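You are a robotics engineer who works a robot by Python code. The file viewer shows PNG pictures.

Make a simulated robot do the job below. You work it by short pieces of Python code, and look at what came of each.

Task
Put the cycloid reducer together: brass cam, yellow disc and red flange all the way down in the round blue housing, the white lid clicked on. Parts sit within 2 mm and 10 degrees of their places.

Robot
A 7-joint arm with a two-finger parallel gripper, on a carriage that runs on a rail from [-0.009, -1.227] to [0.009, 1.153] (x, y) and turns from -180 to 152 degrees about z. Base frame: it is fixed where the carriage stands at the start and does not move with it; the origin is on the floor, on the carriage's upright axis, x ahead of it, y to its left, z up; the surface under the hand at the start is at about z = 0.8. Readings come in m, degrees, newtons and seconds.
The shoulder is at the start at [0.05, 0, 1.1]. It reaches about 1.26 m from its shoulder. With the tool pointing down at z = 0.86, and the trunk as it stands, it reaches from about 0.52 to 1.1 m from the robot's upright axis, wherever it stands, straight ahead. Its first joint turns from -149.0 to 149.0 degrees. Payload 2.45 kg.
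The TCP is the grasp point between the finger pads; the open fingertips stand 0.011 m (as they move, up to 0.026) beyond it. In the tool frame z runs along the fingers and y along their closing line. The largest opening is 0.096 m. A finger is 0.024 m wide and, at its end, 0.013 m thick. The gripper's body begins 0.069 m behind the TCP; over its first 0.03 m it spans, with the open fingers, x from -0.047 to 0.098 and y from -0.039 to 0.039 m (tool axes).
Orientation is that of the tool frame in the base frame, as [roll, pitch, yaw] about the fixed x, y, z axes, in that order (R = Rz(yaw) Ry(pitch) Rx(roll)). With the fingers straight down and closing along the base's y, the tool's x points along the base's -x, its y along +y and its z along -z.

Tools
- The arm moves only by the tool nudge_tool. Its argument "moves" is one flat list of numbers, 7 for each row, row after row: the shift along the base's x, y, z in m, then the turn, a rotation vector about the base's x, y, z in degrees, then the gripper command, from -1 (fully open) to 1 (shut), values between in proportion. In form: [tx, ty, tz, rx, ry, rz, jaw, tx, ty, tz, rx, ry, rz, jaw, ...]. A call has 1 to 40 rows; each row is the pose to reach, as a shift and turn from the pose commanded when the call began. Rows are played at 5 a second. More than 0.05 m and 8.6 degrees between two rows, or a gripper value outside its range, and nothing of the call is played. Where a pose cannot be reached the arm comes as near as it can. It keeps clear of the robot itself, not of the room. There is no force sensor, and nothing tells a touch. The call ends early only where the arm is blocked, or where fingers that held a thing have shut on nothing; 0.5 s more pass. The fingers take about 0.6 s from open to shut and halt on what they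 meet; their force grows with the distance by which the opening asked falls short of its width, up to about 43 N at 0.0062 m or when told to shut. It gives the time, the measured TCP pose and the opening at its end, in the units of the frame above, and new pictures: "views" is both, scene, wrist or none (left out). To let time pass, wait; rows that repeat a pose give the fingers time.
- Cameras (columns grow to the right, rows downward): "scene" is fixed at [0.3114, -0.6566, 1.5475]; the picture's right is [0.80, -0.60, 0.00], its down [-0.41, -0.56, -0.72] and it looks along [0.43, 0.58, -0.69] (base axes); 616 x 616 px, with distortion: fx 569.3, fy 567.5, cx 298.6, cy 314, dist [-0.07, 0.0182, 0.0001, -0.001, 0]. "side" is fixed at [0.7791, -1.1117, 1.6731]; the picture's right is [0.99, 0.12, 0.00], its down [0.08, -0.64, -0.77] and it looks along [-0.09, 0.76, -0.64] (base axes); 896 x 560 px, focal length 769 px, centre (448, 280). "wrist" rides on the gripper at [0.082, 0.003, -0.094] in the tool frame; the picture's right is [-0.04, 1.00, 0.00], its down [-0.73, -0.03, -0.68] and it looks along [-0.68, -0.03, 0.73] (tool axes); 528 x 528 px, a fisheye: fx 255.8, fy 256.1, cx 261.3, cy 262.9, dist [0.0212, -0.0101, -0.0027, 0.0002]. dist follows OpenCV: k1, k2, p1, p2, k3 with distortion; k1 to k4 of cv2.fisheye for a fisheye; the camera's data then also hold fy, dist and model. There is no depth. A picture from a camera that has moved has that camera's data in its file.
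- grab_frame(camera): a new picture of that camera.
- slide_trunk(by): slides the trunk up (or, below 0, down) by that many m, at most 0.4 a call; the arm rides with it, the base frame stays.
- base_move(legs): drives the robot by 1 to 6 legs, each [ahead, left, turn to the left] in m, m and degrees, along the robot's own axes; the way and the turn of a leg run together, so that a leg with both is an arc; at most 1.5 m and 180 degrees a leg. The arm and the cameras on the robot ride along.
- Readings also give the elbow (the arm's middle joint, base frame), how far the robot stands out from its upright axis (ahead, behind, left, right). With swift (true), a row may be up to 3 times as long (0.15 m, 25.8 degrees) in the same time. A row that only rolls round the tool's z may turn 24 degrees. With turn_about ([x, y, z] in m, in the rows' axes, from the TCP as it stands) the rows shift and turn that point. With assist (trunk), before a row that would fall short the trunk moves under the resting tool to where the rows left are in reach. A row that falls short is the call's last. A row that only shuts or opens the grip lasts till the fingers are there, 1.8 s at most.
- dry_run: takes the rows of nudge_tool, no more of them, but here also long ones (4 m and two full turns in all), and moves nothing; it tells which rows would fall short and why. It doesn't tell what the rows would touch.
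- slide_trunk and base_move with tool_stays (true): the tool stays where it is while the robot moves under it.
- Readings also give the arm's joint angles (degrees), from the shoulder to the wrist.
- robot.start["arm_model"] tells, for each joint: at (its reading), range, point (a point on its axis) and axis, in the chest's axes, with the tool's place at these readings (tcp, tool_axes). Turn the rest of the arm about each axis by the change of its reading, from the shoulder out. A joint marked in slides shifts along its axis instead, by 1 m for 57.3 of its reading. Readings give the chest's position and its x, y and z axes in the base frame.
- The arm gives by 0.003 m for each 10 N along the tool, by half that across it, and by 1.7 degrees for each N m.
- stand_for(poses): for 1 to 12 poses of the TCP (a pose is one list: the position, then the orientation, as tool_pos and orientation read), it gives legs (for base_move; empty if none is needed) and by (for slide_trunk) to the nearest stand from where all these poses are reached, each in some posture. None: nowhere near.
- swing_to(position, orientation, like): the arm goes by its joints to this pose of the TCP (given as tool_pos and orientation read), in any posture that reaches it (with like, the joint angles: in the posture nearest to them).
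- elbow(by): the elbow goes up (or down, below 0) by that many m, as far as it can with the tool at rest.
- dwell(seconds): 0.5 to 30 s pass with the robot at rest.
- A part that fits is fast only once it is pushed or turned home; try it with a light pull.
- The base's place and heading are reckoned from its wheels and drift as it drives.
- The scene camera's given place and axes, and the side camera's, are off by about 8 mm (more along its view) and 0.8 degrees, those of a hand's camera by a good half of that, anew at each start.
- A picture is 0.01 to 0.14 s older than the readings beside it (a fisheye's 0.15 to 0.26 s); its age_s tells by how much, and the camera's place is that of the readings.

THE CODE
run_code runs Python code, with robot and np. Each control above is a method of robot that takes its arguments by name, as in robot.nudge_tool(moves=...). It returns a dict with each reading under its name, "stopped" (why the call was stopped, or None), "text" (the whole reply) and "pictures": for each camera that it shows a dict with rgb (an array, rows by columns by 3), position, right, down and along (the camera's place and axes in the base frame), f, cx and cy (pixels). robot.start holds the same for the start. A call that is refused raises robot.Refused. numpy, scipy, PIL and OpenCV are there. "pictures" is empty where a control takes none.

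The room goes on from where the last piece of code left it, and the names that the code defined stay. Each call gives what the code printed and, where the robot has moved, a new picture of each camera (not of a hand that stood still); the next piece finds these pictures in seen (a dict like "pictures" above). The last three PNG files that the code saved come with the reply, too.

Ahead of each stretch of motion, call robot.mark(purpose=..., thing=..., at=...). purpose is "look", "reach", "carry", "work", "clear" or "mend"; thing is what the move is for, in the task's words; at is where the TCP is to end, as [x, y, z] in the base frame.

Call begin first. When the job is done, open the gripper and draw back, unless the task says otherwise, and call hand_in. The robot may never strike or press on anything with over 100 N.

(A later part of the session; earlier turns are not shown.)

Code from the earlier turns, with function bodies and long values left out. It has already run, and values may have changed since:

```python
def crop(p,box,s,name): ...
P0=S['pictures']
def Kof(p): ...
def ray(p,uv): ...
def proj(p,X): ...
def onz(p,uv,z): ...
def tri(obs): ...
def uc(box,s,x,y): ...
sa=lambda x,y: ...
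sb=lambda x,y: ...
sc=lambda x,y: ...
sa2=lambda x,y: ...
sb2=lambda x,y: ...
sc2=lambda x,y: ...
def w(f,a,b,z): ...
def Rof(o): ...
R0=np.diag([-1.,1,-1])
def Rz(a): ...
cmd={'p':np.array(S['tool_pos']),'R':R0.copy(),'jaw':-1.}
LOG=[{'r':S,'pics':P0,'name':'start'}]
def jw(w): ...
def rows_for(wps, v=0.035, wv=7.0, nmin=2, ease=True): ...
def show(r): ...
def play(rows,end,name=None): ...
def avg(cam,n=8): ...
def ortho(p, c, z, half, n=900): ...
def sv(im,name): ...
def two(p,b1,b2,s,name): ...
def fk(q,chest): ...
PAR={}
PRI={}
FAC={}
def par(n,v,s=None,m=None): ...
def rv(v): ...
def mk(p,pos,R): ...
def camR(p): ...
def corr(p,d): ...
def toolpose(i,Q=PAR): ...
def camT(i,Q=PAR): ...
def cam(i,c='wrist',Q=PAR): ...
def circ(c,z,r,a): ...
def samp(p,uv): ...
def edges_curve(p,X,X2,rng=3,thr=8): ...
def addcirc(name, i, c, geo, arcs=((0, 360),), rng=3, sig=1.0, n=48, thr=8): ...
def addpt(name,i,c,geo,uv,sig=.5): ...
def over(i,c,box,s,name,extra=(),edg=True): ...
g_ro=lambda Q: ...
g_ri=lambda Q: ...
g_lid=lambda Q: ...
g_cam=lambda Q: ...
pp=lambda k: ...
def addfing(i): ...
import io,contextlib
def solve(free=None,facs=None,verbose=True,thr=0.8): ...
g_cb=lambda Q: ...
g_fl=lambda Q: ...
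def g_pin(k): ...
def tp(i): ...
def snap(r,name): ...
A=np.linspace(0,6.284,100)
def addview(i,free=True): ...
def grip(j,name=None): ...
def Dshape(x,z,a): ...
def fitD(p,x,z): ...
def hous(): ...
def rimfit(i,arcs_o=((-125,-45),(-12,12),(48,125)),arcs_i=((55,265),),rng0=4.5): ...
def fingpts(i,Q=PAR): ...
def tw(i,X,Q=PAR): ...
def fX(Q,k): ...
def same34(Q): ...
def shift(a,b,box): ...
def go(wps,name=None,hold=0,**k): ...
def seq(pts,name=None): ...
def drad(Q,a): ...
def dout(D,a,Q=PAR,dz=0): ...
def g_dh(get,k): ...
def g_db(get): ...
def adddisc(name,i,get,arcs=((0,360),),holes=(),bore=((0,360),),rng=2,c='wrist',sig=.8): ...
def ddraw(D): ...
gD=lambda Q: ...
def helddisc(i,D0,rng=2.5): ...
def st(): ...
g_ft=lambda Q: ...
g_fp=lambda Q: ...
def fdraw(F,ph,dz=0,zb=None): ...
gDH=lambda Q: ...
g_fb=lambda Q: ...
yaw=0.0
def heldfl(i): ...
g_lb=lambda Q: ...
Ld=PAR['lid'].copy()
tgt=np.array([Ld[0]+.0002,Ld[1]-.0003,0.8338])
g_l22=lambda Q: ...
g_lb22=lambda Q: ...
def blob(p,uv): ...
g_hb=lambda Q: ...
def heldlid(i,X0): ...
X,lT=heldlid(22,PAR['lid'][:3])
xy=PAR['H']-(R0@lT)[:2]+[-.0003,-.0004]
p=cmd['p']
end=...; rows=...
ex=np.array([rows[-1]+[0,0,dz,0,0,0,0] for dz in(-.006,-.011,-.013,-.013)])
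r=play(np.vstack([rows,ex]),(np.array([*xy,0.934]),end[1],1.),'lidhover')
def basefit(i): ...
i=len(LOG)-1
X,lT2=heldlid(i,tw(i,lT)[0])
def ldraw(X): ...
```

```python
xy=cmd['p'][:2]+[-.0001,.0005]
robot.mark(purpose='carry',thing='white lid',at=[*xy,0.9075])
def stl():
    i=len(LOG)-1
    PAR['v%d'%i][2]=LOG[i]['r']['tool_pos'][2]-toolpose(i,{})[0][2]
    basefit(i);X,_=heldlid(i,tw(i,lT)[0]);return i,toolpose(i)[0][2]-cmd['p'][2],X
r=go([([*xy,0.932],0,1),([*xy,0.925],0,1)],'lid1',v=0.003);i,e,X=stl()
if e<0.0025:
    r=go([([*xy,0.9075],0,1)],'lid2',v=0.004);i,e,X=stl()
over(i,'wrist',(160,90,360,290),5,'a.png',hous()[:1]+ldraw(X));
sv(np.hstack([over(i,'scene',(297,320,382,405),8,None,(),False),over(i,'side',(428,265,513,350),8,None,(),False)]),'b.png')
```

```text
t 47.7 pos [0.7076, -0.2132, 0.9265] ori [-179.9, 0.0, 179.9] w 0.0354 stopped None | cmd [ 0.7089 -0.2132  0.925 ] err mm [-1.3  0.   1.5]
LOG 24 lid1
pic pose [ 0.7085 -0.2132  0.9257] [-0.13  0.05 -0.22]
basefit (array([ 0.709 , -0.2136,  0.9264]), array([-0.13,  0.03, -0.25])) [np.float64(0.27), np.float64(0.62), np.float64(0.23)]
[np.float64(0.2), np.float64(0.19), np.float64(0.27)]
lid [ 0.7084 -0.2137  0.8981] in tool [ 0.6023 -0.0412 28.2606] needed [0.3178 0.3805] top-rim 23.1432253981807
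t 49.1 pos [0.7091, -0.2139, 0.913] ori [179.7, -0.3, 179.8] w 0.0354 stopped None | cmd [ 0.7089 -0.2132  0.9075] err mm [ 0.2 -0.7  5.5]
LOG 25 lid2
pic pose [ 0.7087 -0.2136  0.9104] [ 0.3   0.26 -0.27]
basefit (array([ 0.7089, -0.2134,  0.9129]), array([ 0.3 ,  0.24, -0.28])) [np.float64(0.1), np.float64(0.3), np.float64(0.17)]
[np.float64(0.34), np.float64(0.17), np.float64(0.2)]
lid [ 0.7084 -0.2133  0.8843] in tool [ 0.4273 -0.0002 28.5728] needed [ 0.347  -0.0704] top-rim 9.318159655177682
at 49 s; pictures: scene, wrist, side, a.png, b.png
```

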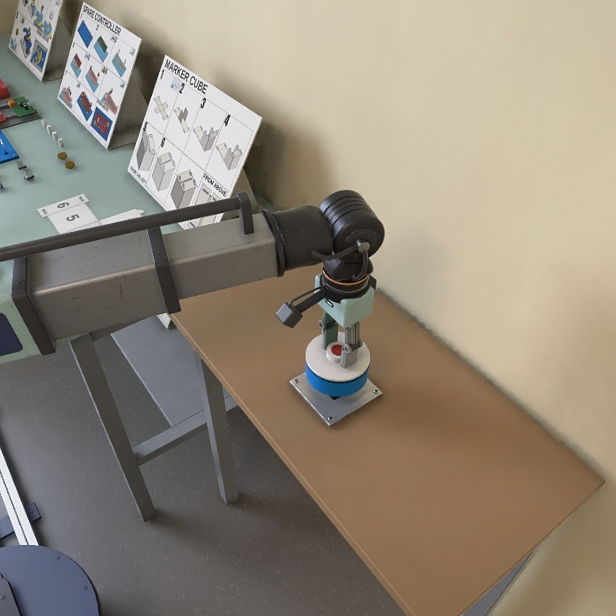

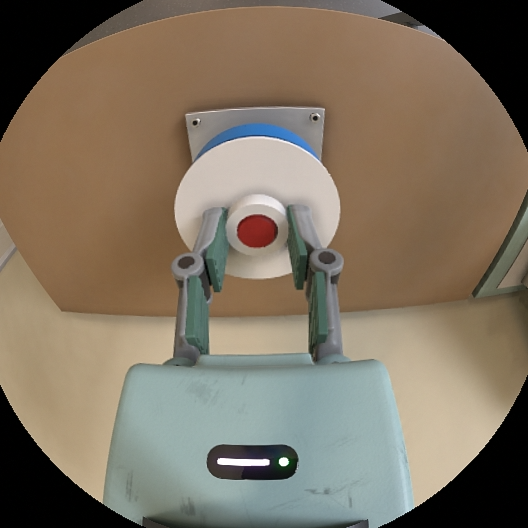

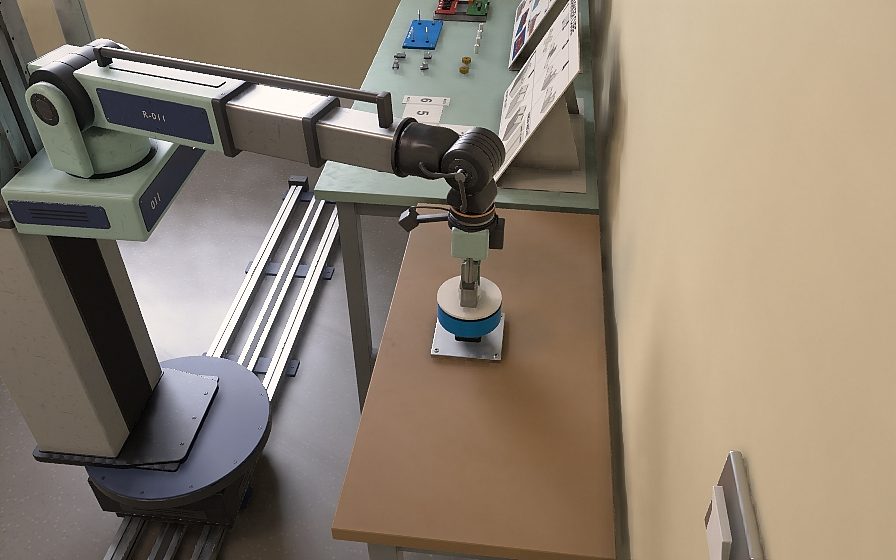

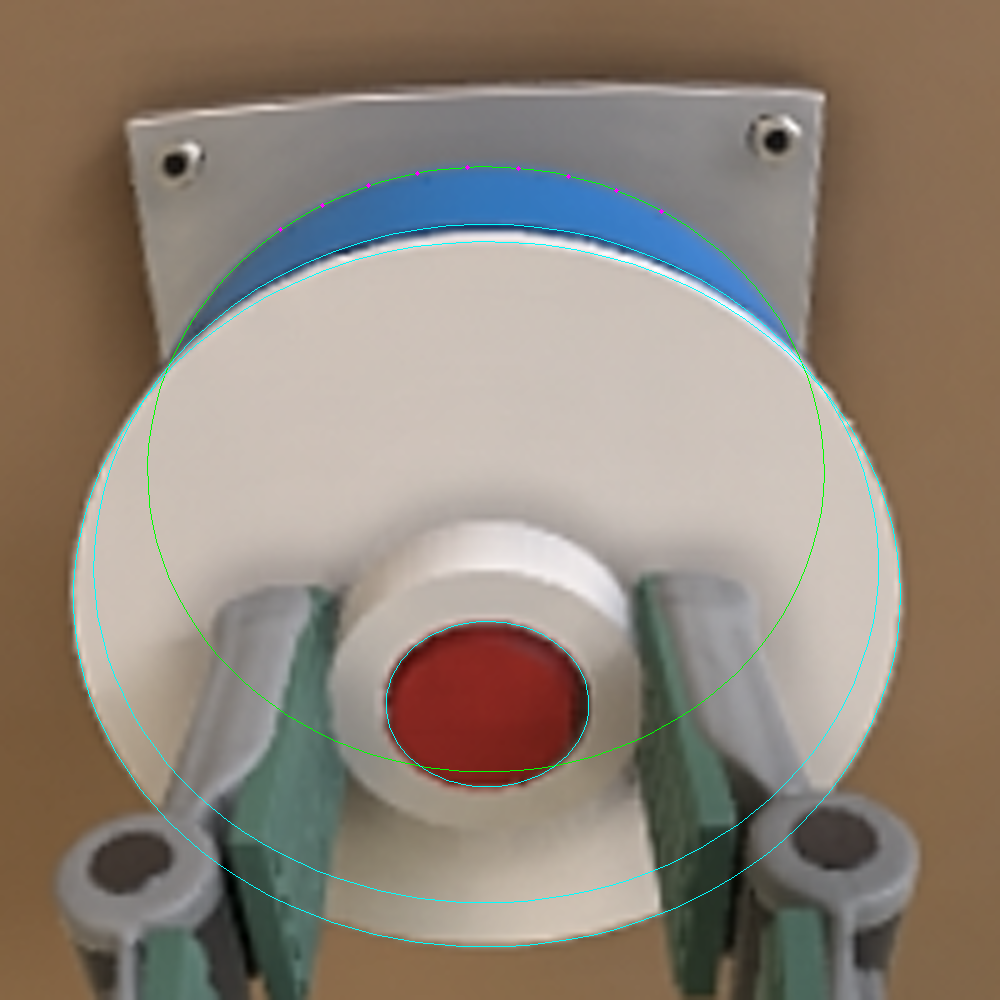

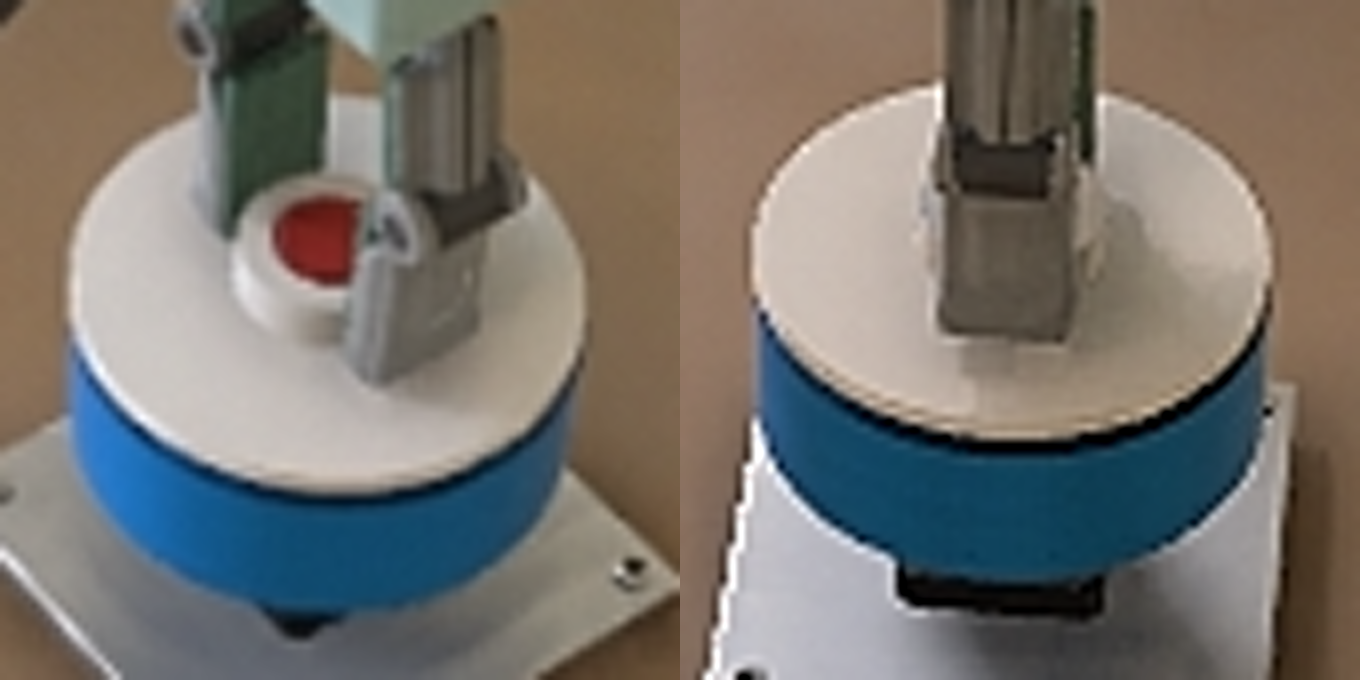

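```python
xy0=cmd['p'][:2].copy();xy=xy0+[.0003,-.0005]
robot.mark(purpose='work',thing='white lid',at=[*xy,0.905])
r=seq([([*(xy0+xy)/2,0.9115],0,1),([*xy,0.9122],0,1),([*xy,0.911],0,1),([*xy,0.909],0,1),([*xy,0.907],0,1),([*xy,0.905],0,1)],'lid3');i,e,X=stl()
over(i,'wrist',(160,90,360,290),5,'a.png',hous()[:1]+ldraw(X));
sv(np.hstack([over(i,'scene',(297,320,382,405),8,None,(),False),over(i,'side',(428,265,513,350),8,None,(),False)]),'b.png')
```

```text
t 50.5 pos [0.7095, -0.2126, 0.9104] ori [-180.0, 0.3, 179.9] w 0.0354 stopped None | cmd [ 0.7092 -0.2137  0.905 ] err mm [0.3 1.1 5.4]
LOG 26 lid3
pic pose [ 0.7092 -0.2131  0.9075] [-0.11 -0.21 -0.18]
basefit (array([ 0.7096, -0.2135,  0.9082]), array([-0.1 , -0.23, -0.21])) [np.float64(0.19), np.float64(0.38), np.float64(0.19)]
[np.float64(0.2), np.float64(0.19), np.float64(0.31)]
lid [ 0.7092 -0.2136  0.8798] in tool [ 0.512  -0.0282 28.434 ] needed [-0.4361  0.242 ] top-rim 4.789716284113066
at 51 s; pictures: scene, wrist, side, a.png, b.png
```

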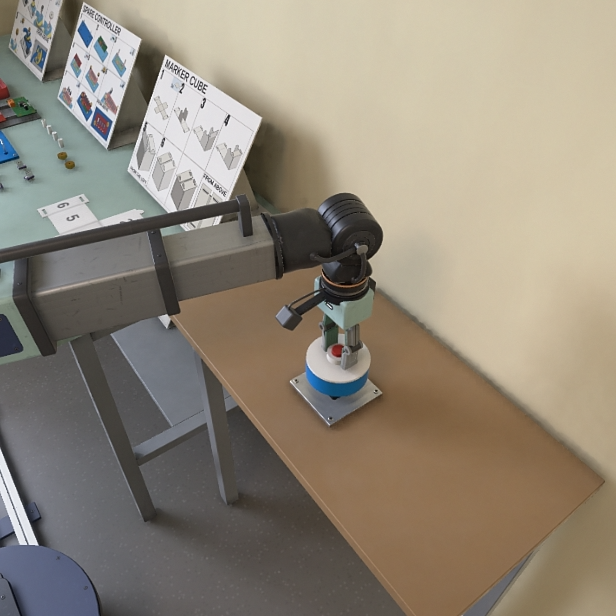

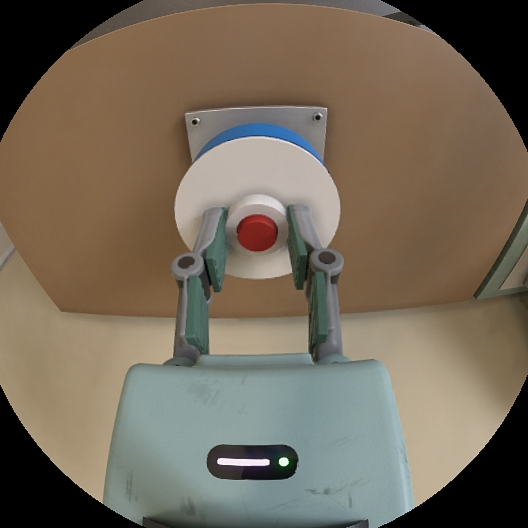

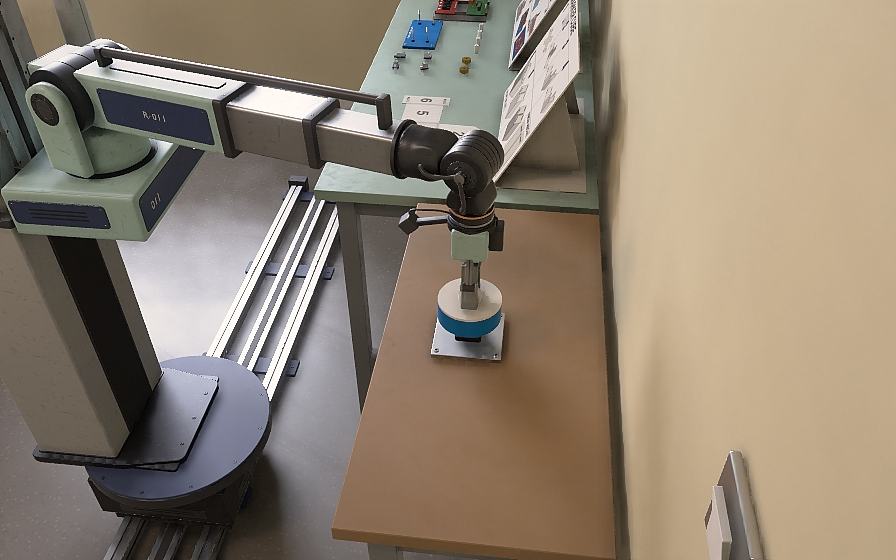

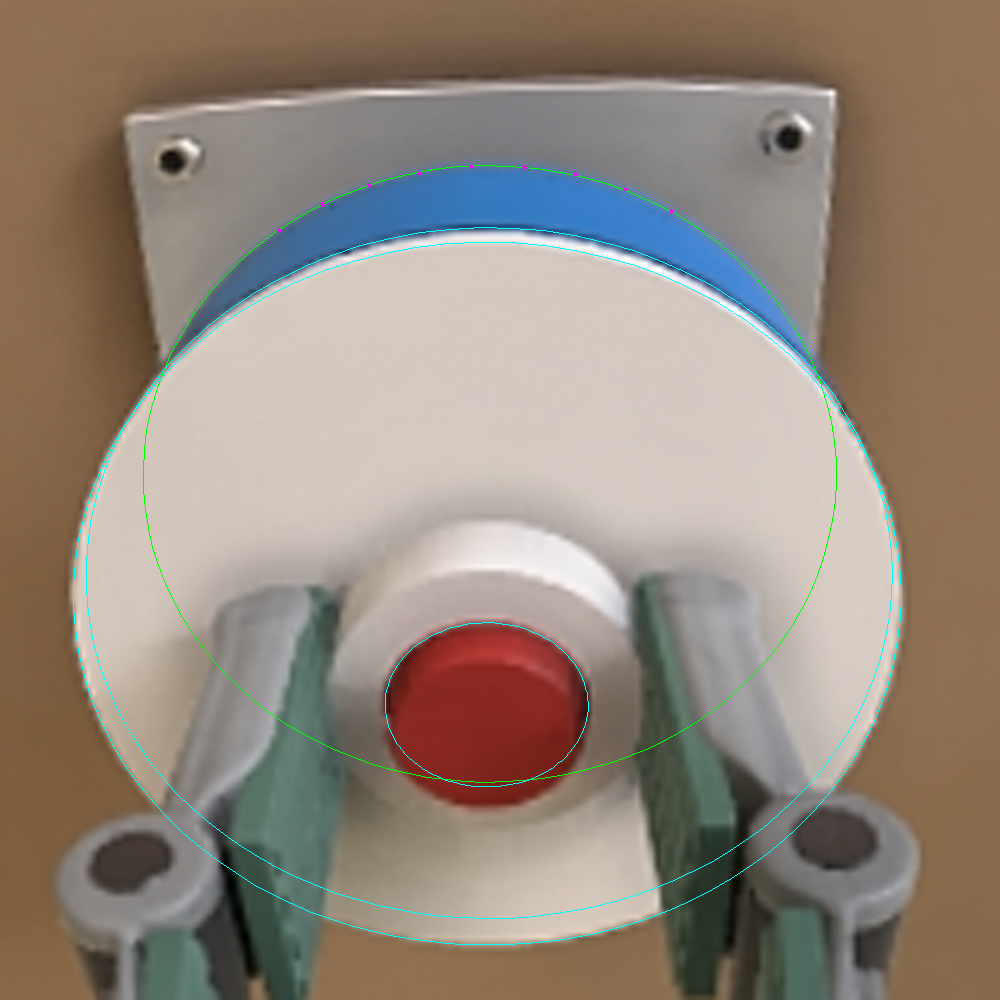

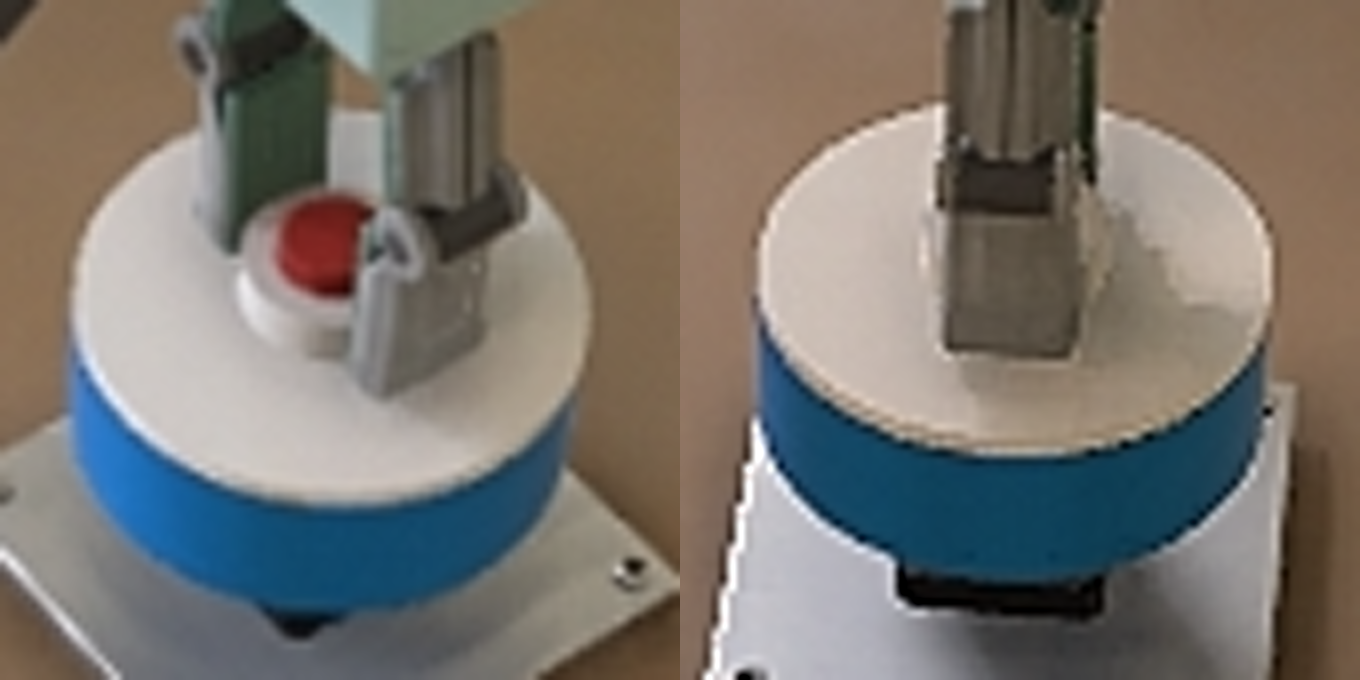

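```python
xy=cmd['p'][:2]+[-.0001,0]
robot.mark(purpose='work',thing='white lid',at=[*xy,0.8965])
r=go([([*xy,0.8965],0,1)],'lidpress',v=0.003,hold=1);i,e,X=stl()
over(i,'wrist',(160,90,360,290),5,'a.png',hous()[:1]+ldraw(X));
sv(np.hstack([over(i,'scene',(297,320,382,405),8,None,(),False),over(i,'side',(428,265,513,350),8,None,(),False)]),'b.png')
```

```text
t 51.6 pos [0.7096, -0.2117, 0.909] ori [-180.0, 0.3, 179.9] w 0.0354 stopped None | cmd [ 0.7091 -0.2137  0.8965] err mm [ 0.5  2.  12.5]
LOG 27 lidpress
pic pose [ 0.7095 -0.2131  0.9029] [-0.09 -0.28 -0.31]
basefit (array([ 0.7092, -0.2134,  0.9075]), array([-0.09, -0.27, -0.3 ])) [np.float64(0.06), np.float64(0.07), np.float64(0.09)]
[np.float64(0.21), np.float64(0.22), np.float64(0.42)]
lid [ 0.7087 -0.2135  0.8793] in tool [ 0.6204 -0.0347 28.2408] needed [0.0612 0.0924] top-rim 4.2934941817166505
at 52 s; pictures: scene, wrist, side, a.png, b.png
```

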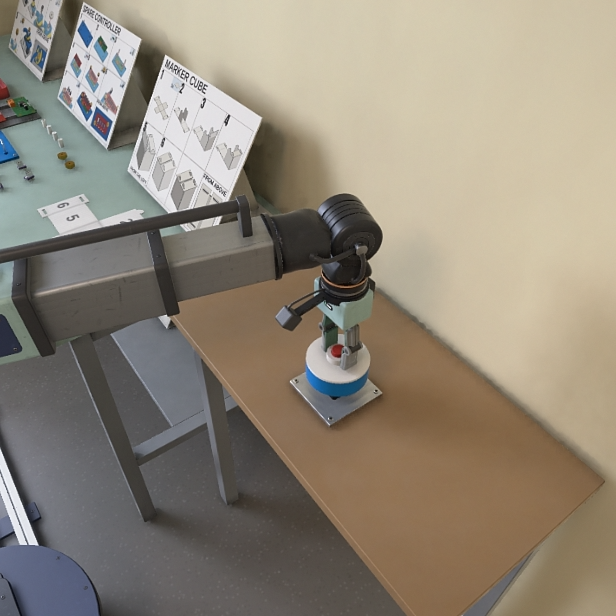

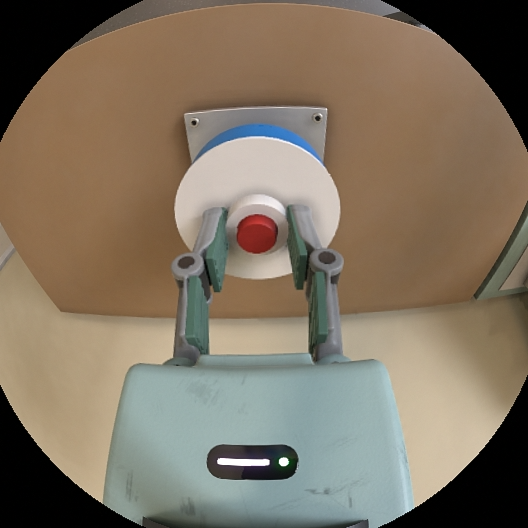

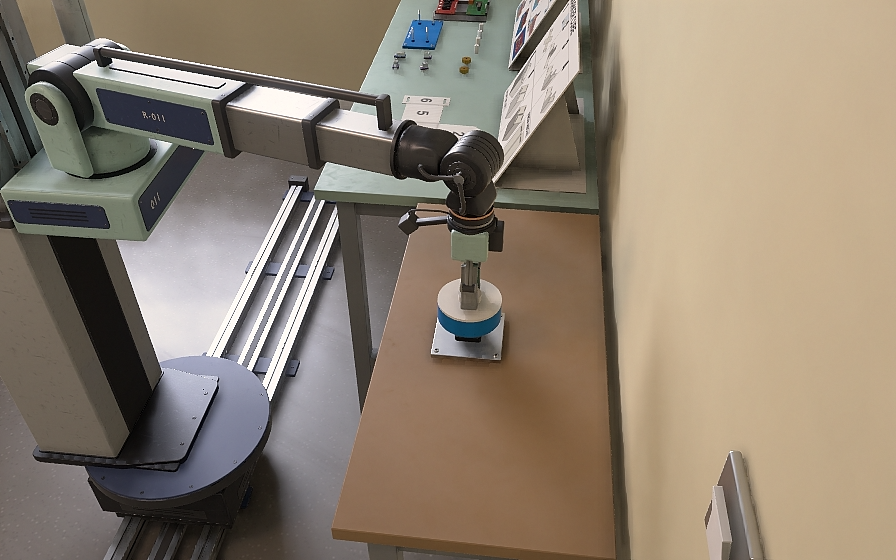

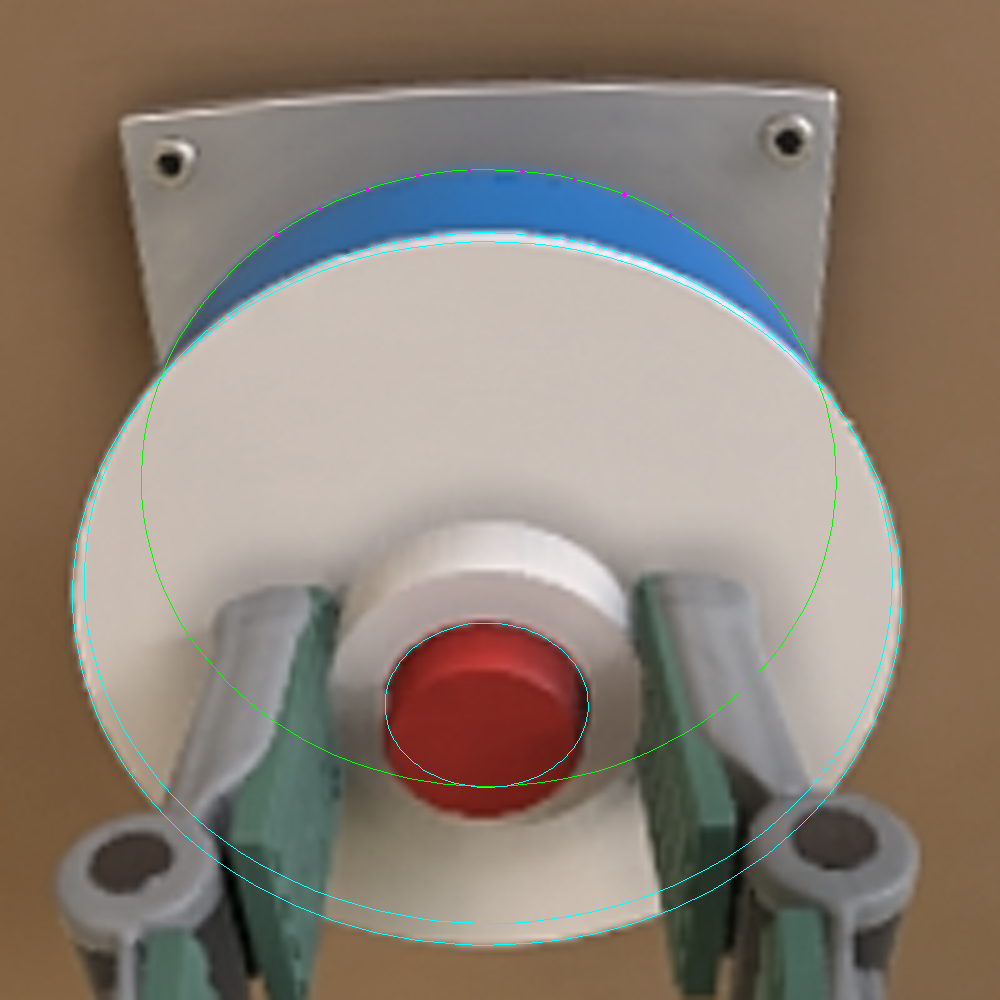

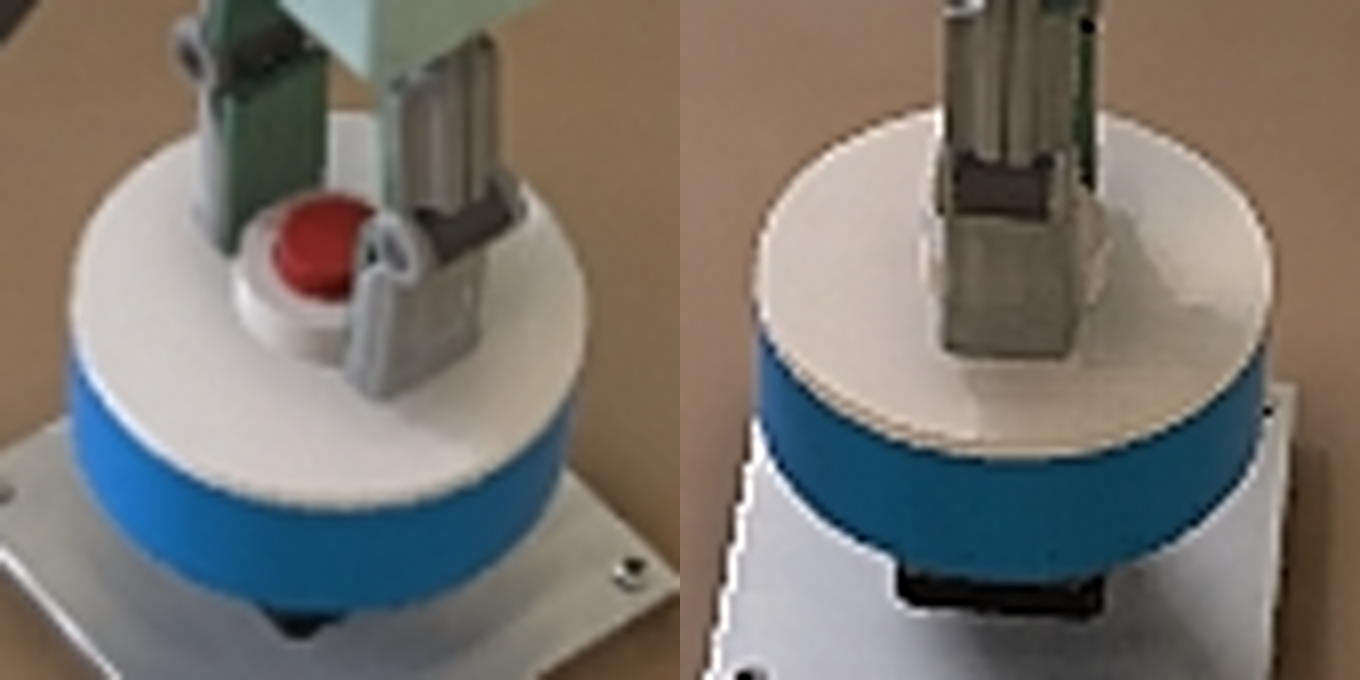

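```python
robot.mark(purpose='work',thing='white lid',at=[*xy,0.910])
r=go([([*xy,0.910],0,1)],'lidpull',v=0.004,hold=1);i,e,X=stl()
sv(np.hstack([over(j,'wrist',(222,188,294,266),6,None,(),False) for j in(26,27,28)]),'a.png')
for j in(26,28):
    print(j,'stem',shift(LOG[27]['pics']['wrist'],LOG[j]['pics']['wrist'],(244,240,272,256)),'base',shift(LOG[27]['pics']['wrist'],LOG[j]['pics']['wrist'],(180,100,335,132)),'side lid',shift(LOG[27]['pics']['side'],LOG[j]['pics']['side'],(482,276,508,302)),'scene',shift(LOG[27]['pics']['scene'],LOG[j]['pics']['scene'],(302,330,325,362)))
sv(np.hstack([over(i,'scene',(297,320,382,405),8,None,(),False),over(i,'side',(428,265,513,350),8,None,(),False)]),'b.png')
```

```text
t 52.9 pos [0.7096, -0.2118, 0.9091] ori [-180.0, 0.2, 179.9] w 0.0354 stopped None | cmd [ 0.7091 -0.2137  0.91  ] err mm [ 0.5  1.9 -0.9]
LOG 28 lidpull
pic pose [ 0.7095 -0.2131  0.9096] [-0.08 -0.17 -0.32]
basefit (array([ 0.7093, -0.2134,  0.9076]), array([-0.08, -0.17, -0.31])) [np.float64(0.07), np.float64(0.07), np.float64(0.1)]
[np.float64(0.19), np.float64(0.2), np.float64(0.38)]
lid [ 0.7087 -0.2134  0.8794] in tool [ 0.6167 -0.029  28.254 ] needed [0.0097 0.07  ] top-rim 4.382066334168377
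26 stem [ 0.4  -1.86] base [ 0.33 -0.45] side lid [ 0.19 -0.42] scene [ 0.23 -0.52]
28 stem [ 0.01 -0.03] base [-0.06  0.09] side lid [-0.03 -0.04] scene [ 0.01 -0.05]
at 53 s; pictures: scene, wrist, side, a.png, b.png
```

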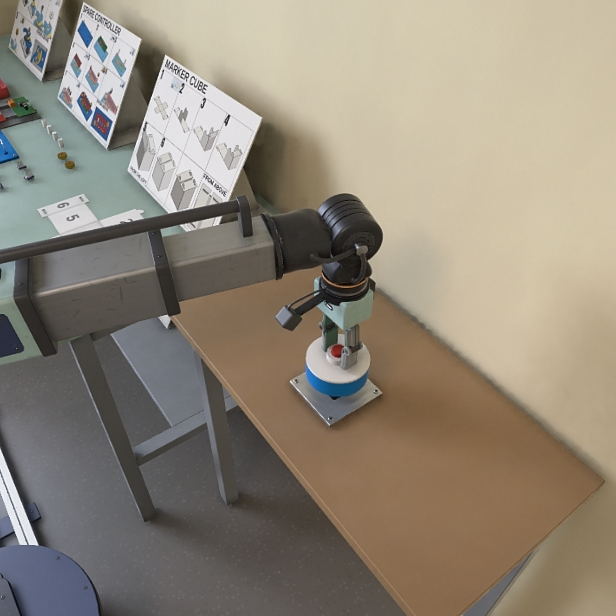

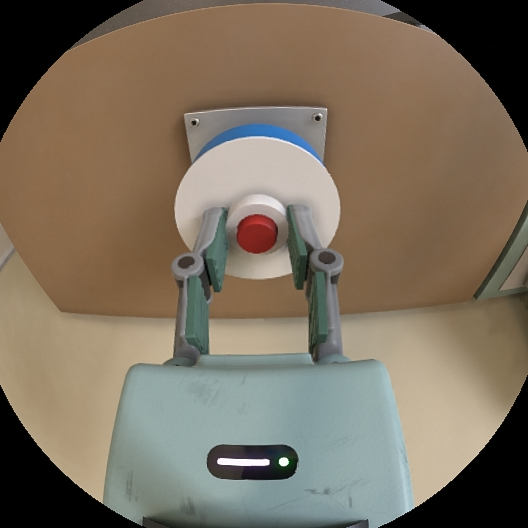

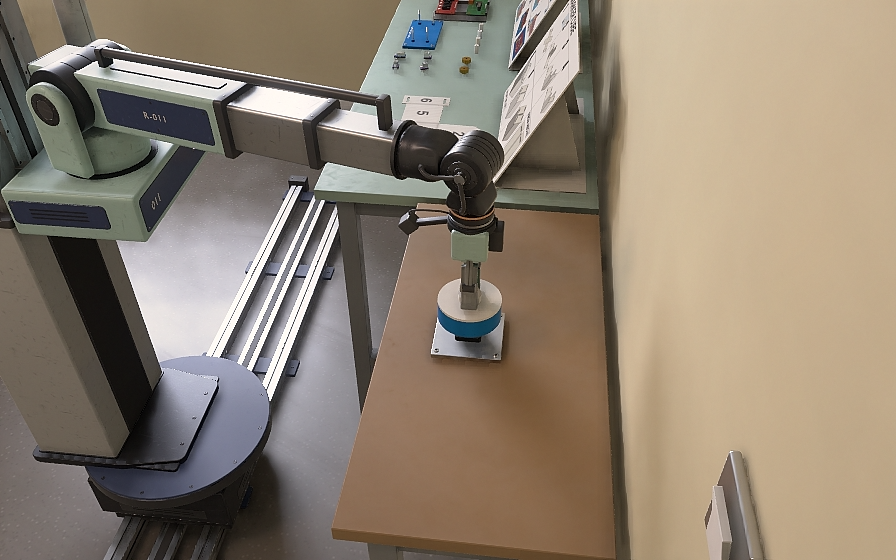

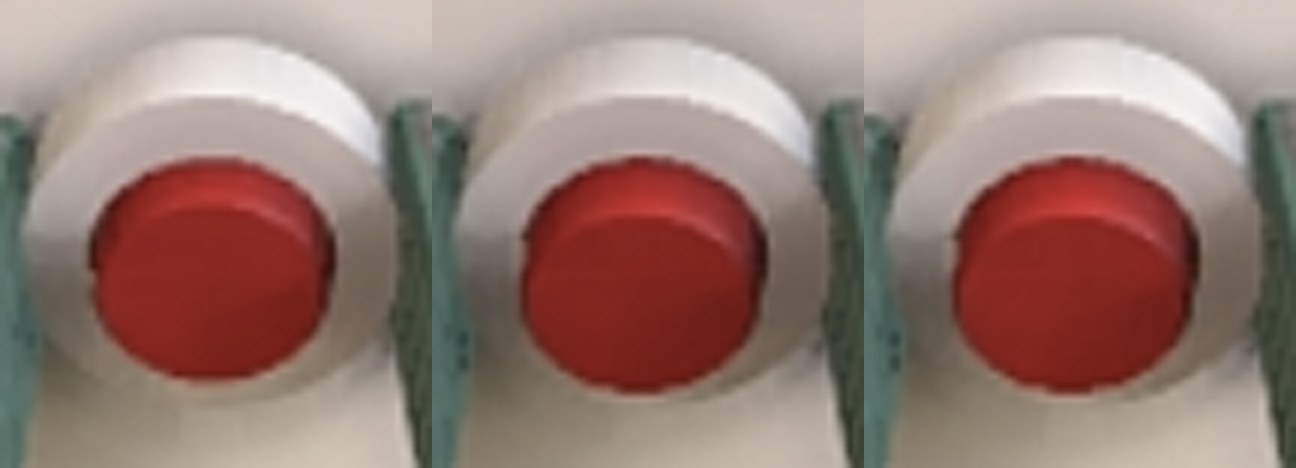

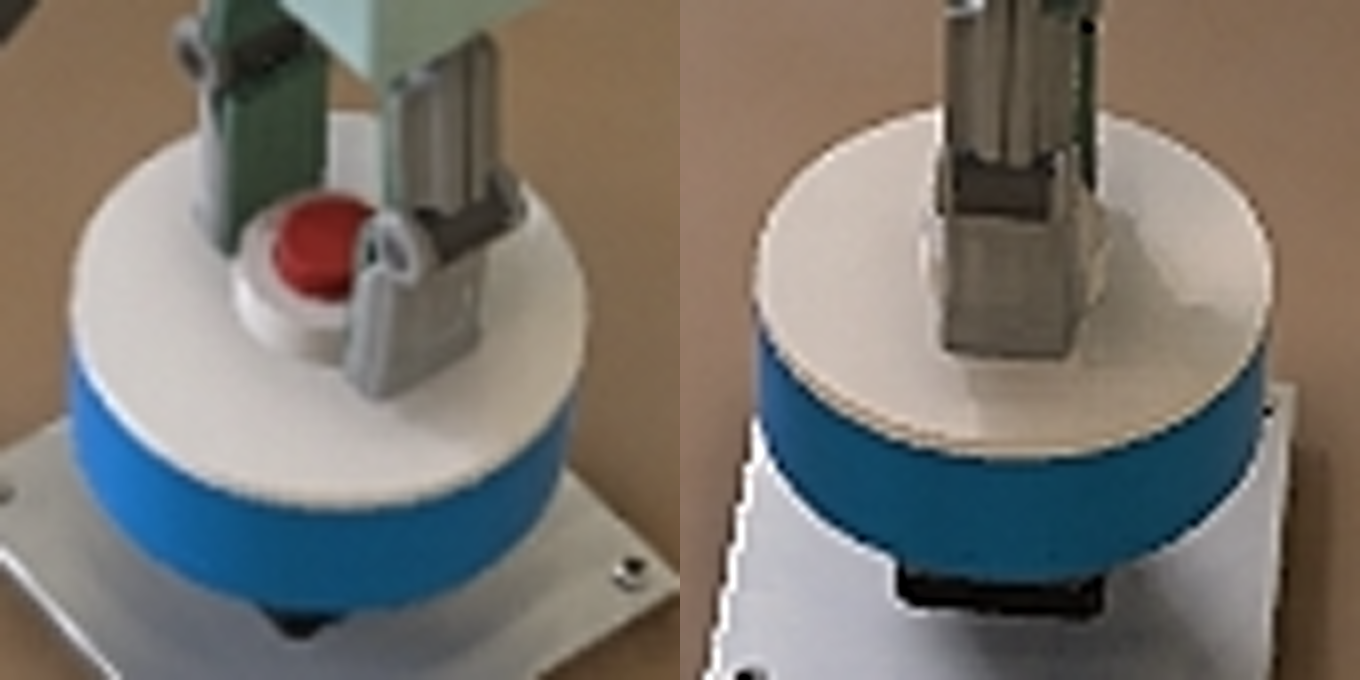

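```python
robot.mark(purpose='clear',thing='white lid',at=[*xy,1.02])
r=seq([([*xy,0.908],0,jw(0.034)),([*xy,0.908],0,jw(0.055))])
if r['grip_width']>0.045:
    r=go([([*xy,0.95],0,jw(0.075)),([*xy,1.02],0,-1)],'final',v=0.03)
    i=len(LOG)-1;basefit(i)
    par('Lf',[*PAR['H'],.879],.01);par('Sf',[*PAR['H'],.897],.01)
    gl=lambda Q:(*Q['Lf'],Q['lid'][3]);gs=lambda Q:(*Q['Sf'],Q['fg'][1])
    addcirc('zl',i,'wrist',gl,((-100,100),),rng=2);addcirc('zl',i,'scene',gl,((-30,130),),rng=2);addcirc('zl',i,'side',gl,((10,170),),rng=2)
    addcirc('zs',i,'wrist',gs,((-70,70),),rng=2,n=24);addcirc('zs',i,'scene',gs,((-10,110),),rng=2,n=24);addcirc('zs',i,'side',gs,((30,150),),rng=2,n=24)
    solve(['Lf','Sf'],[k for k in FAC if k[:2] in('zl','zs')]);print(PAR['H'],PAR['rim'])
    sv(np.hstack([over(i,'scene',(297,320,382,405),8,None,(),False),over(i,'side',(428,265,513,350),8,None,(),False)]),'b.png')
```

```text
t 53.6 pos [0.7089, -0.2132, 0.9082] ori [-180.0, 0.2, 179.8] w 0.0552 stopped None | cmd [ 0.7091 -0.2137  0.908 ] err mm [-0.2  0.5  0.2]
t 55.1 pos [0.7101, -0.2126, 1.0213] ori [179.8, -0.1, 179.9] w 0.0954 stopped None | cmd [ 0.7091 -0.2137  1.02  ] err mm [1.  1.1 1.3]
LOG 29 final
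pic pose [ 0.7095 -0.2132  1.0204] [ 0.23  0.17 -0.25]
basefit (array([ 0.7094, -0.2138,  1.0172]), array([ 0.21,  0.17, -0.27])) [np.float64(0.3), np.float64(0.25), np.float64(0.17)]
Lf [ 708.61 -213.4   879.04] +- [0.34 0.26 0.44]
Sf [ 708.69 -213.97  896.77] +- [0.52 0.46 0.8 ]
big res {}
[ 0.7087 -0.2134] [0.875  0.0498 0.0434]
at 55 s; pictures: scene, wrist, side, b.png
```

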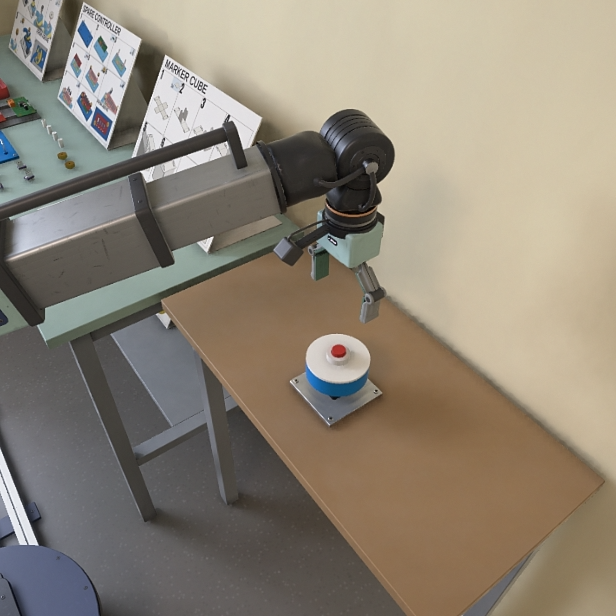

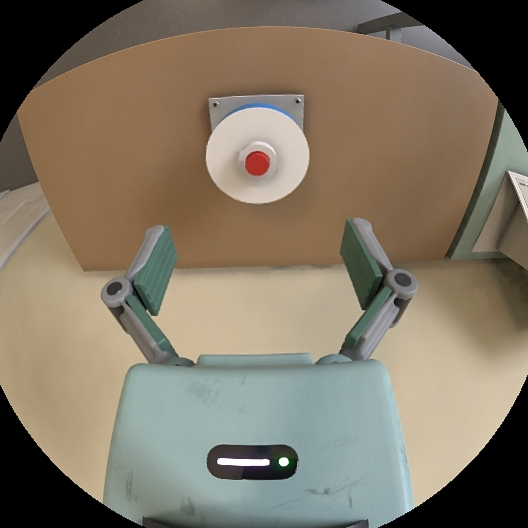

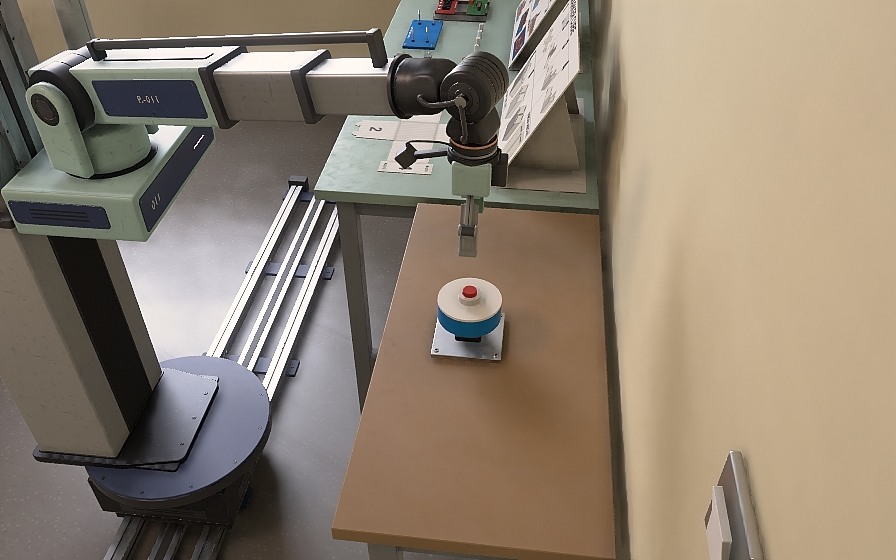

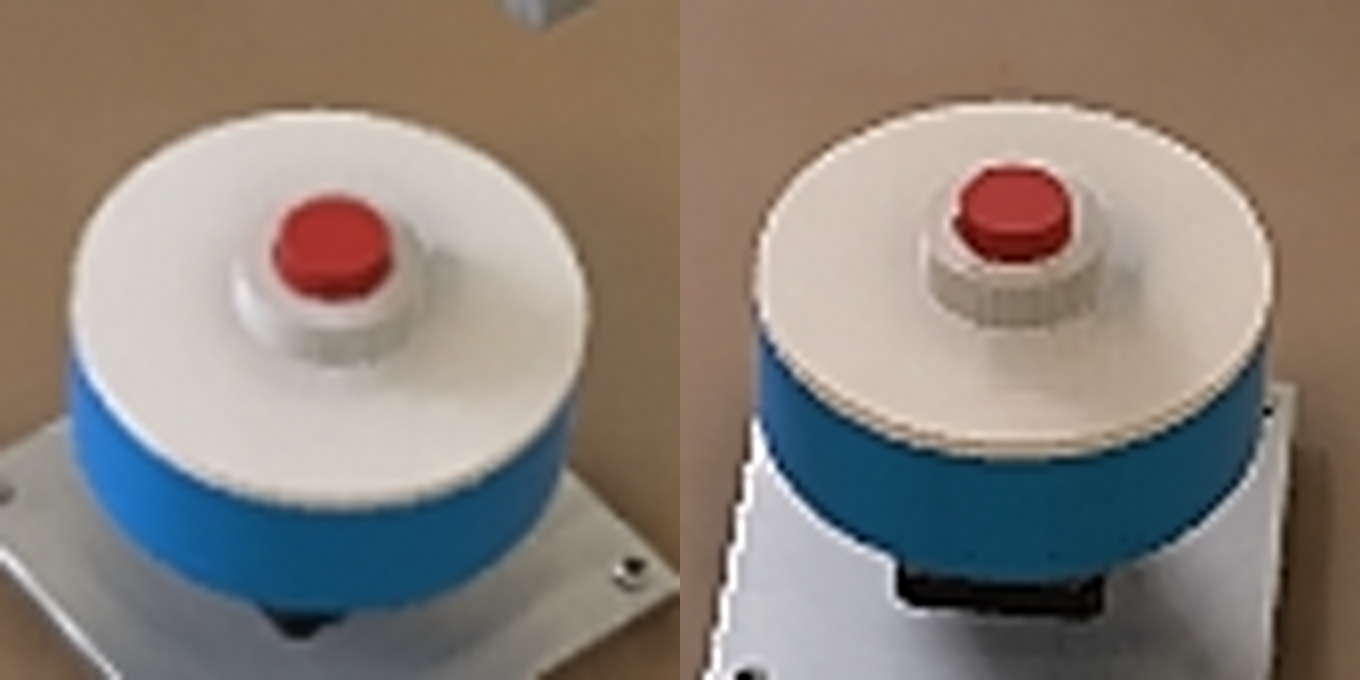

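Request:
hand_in()

```text
Handed in.
```

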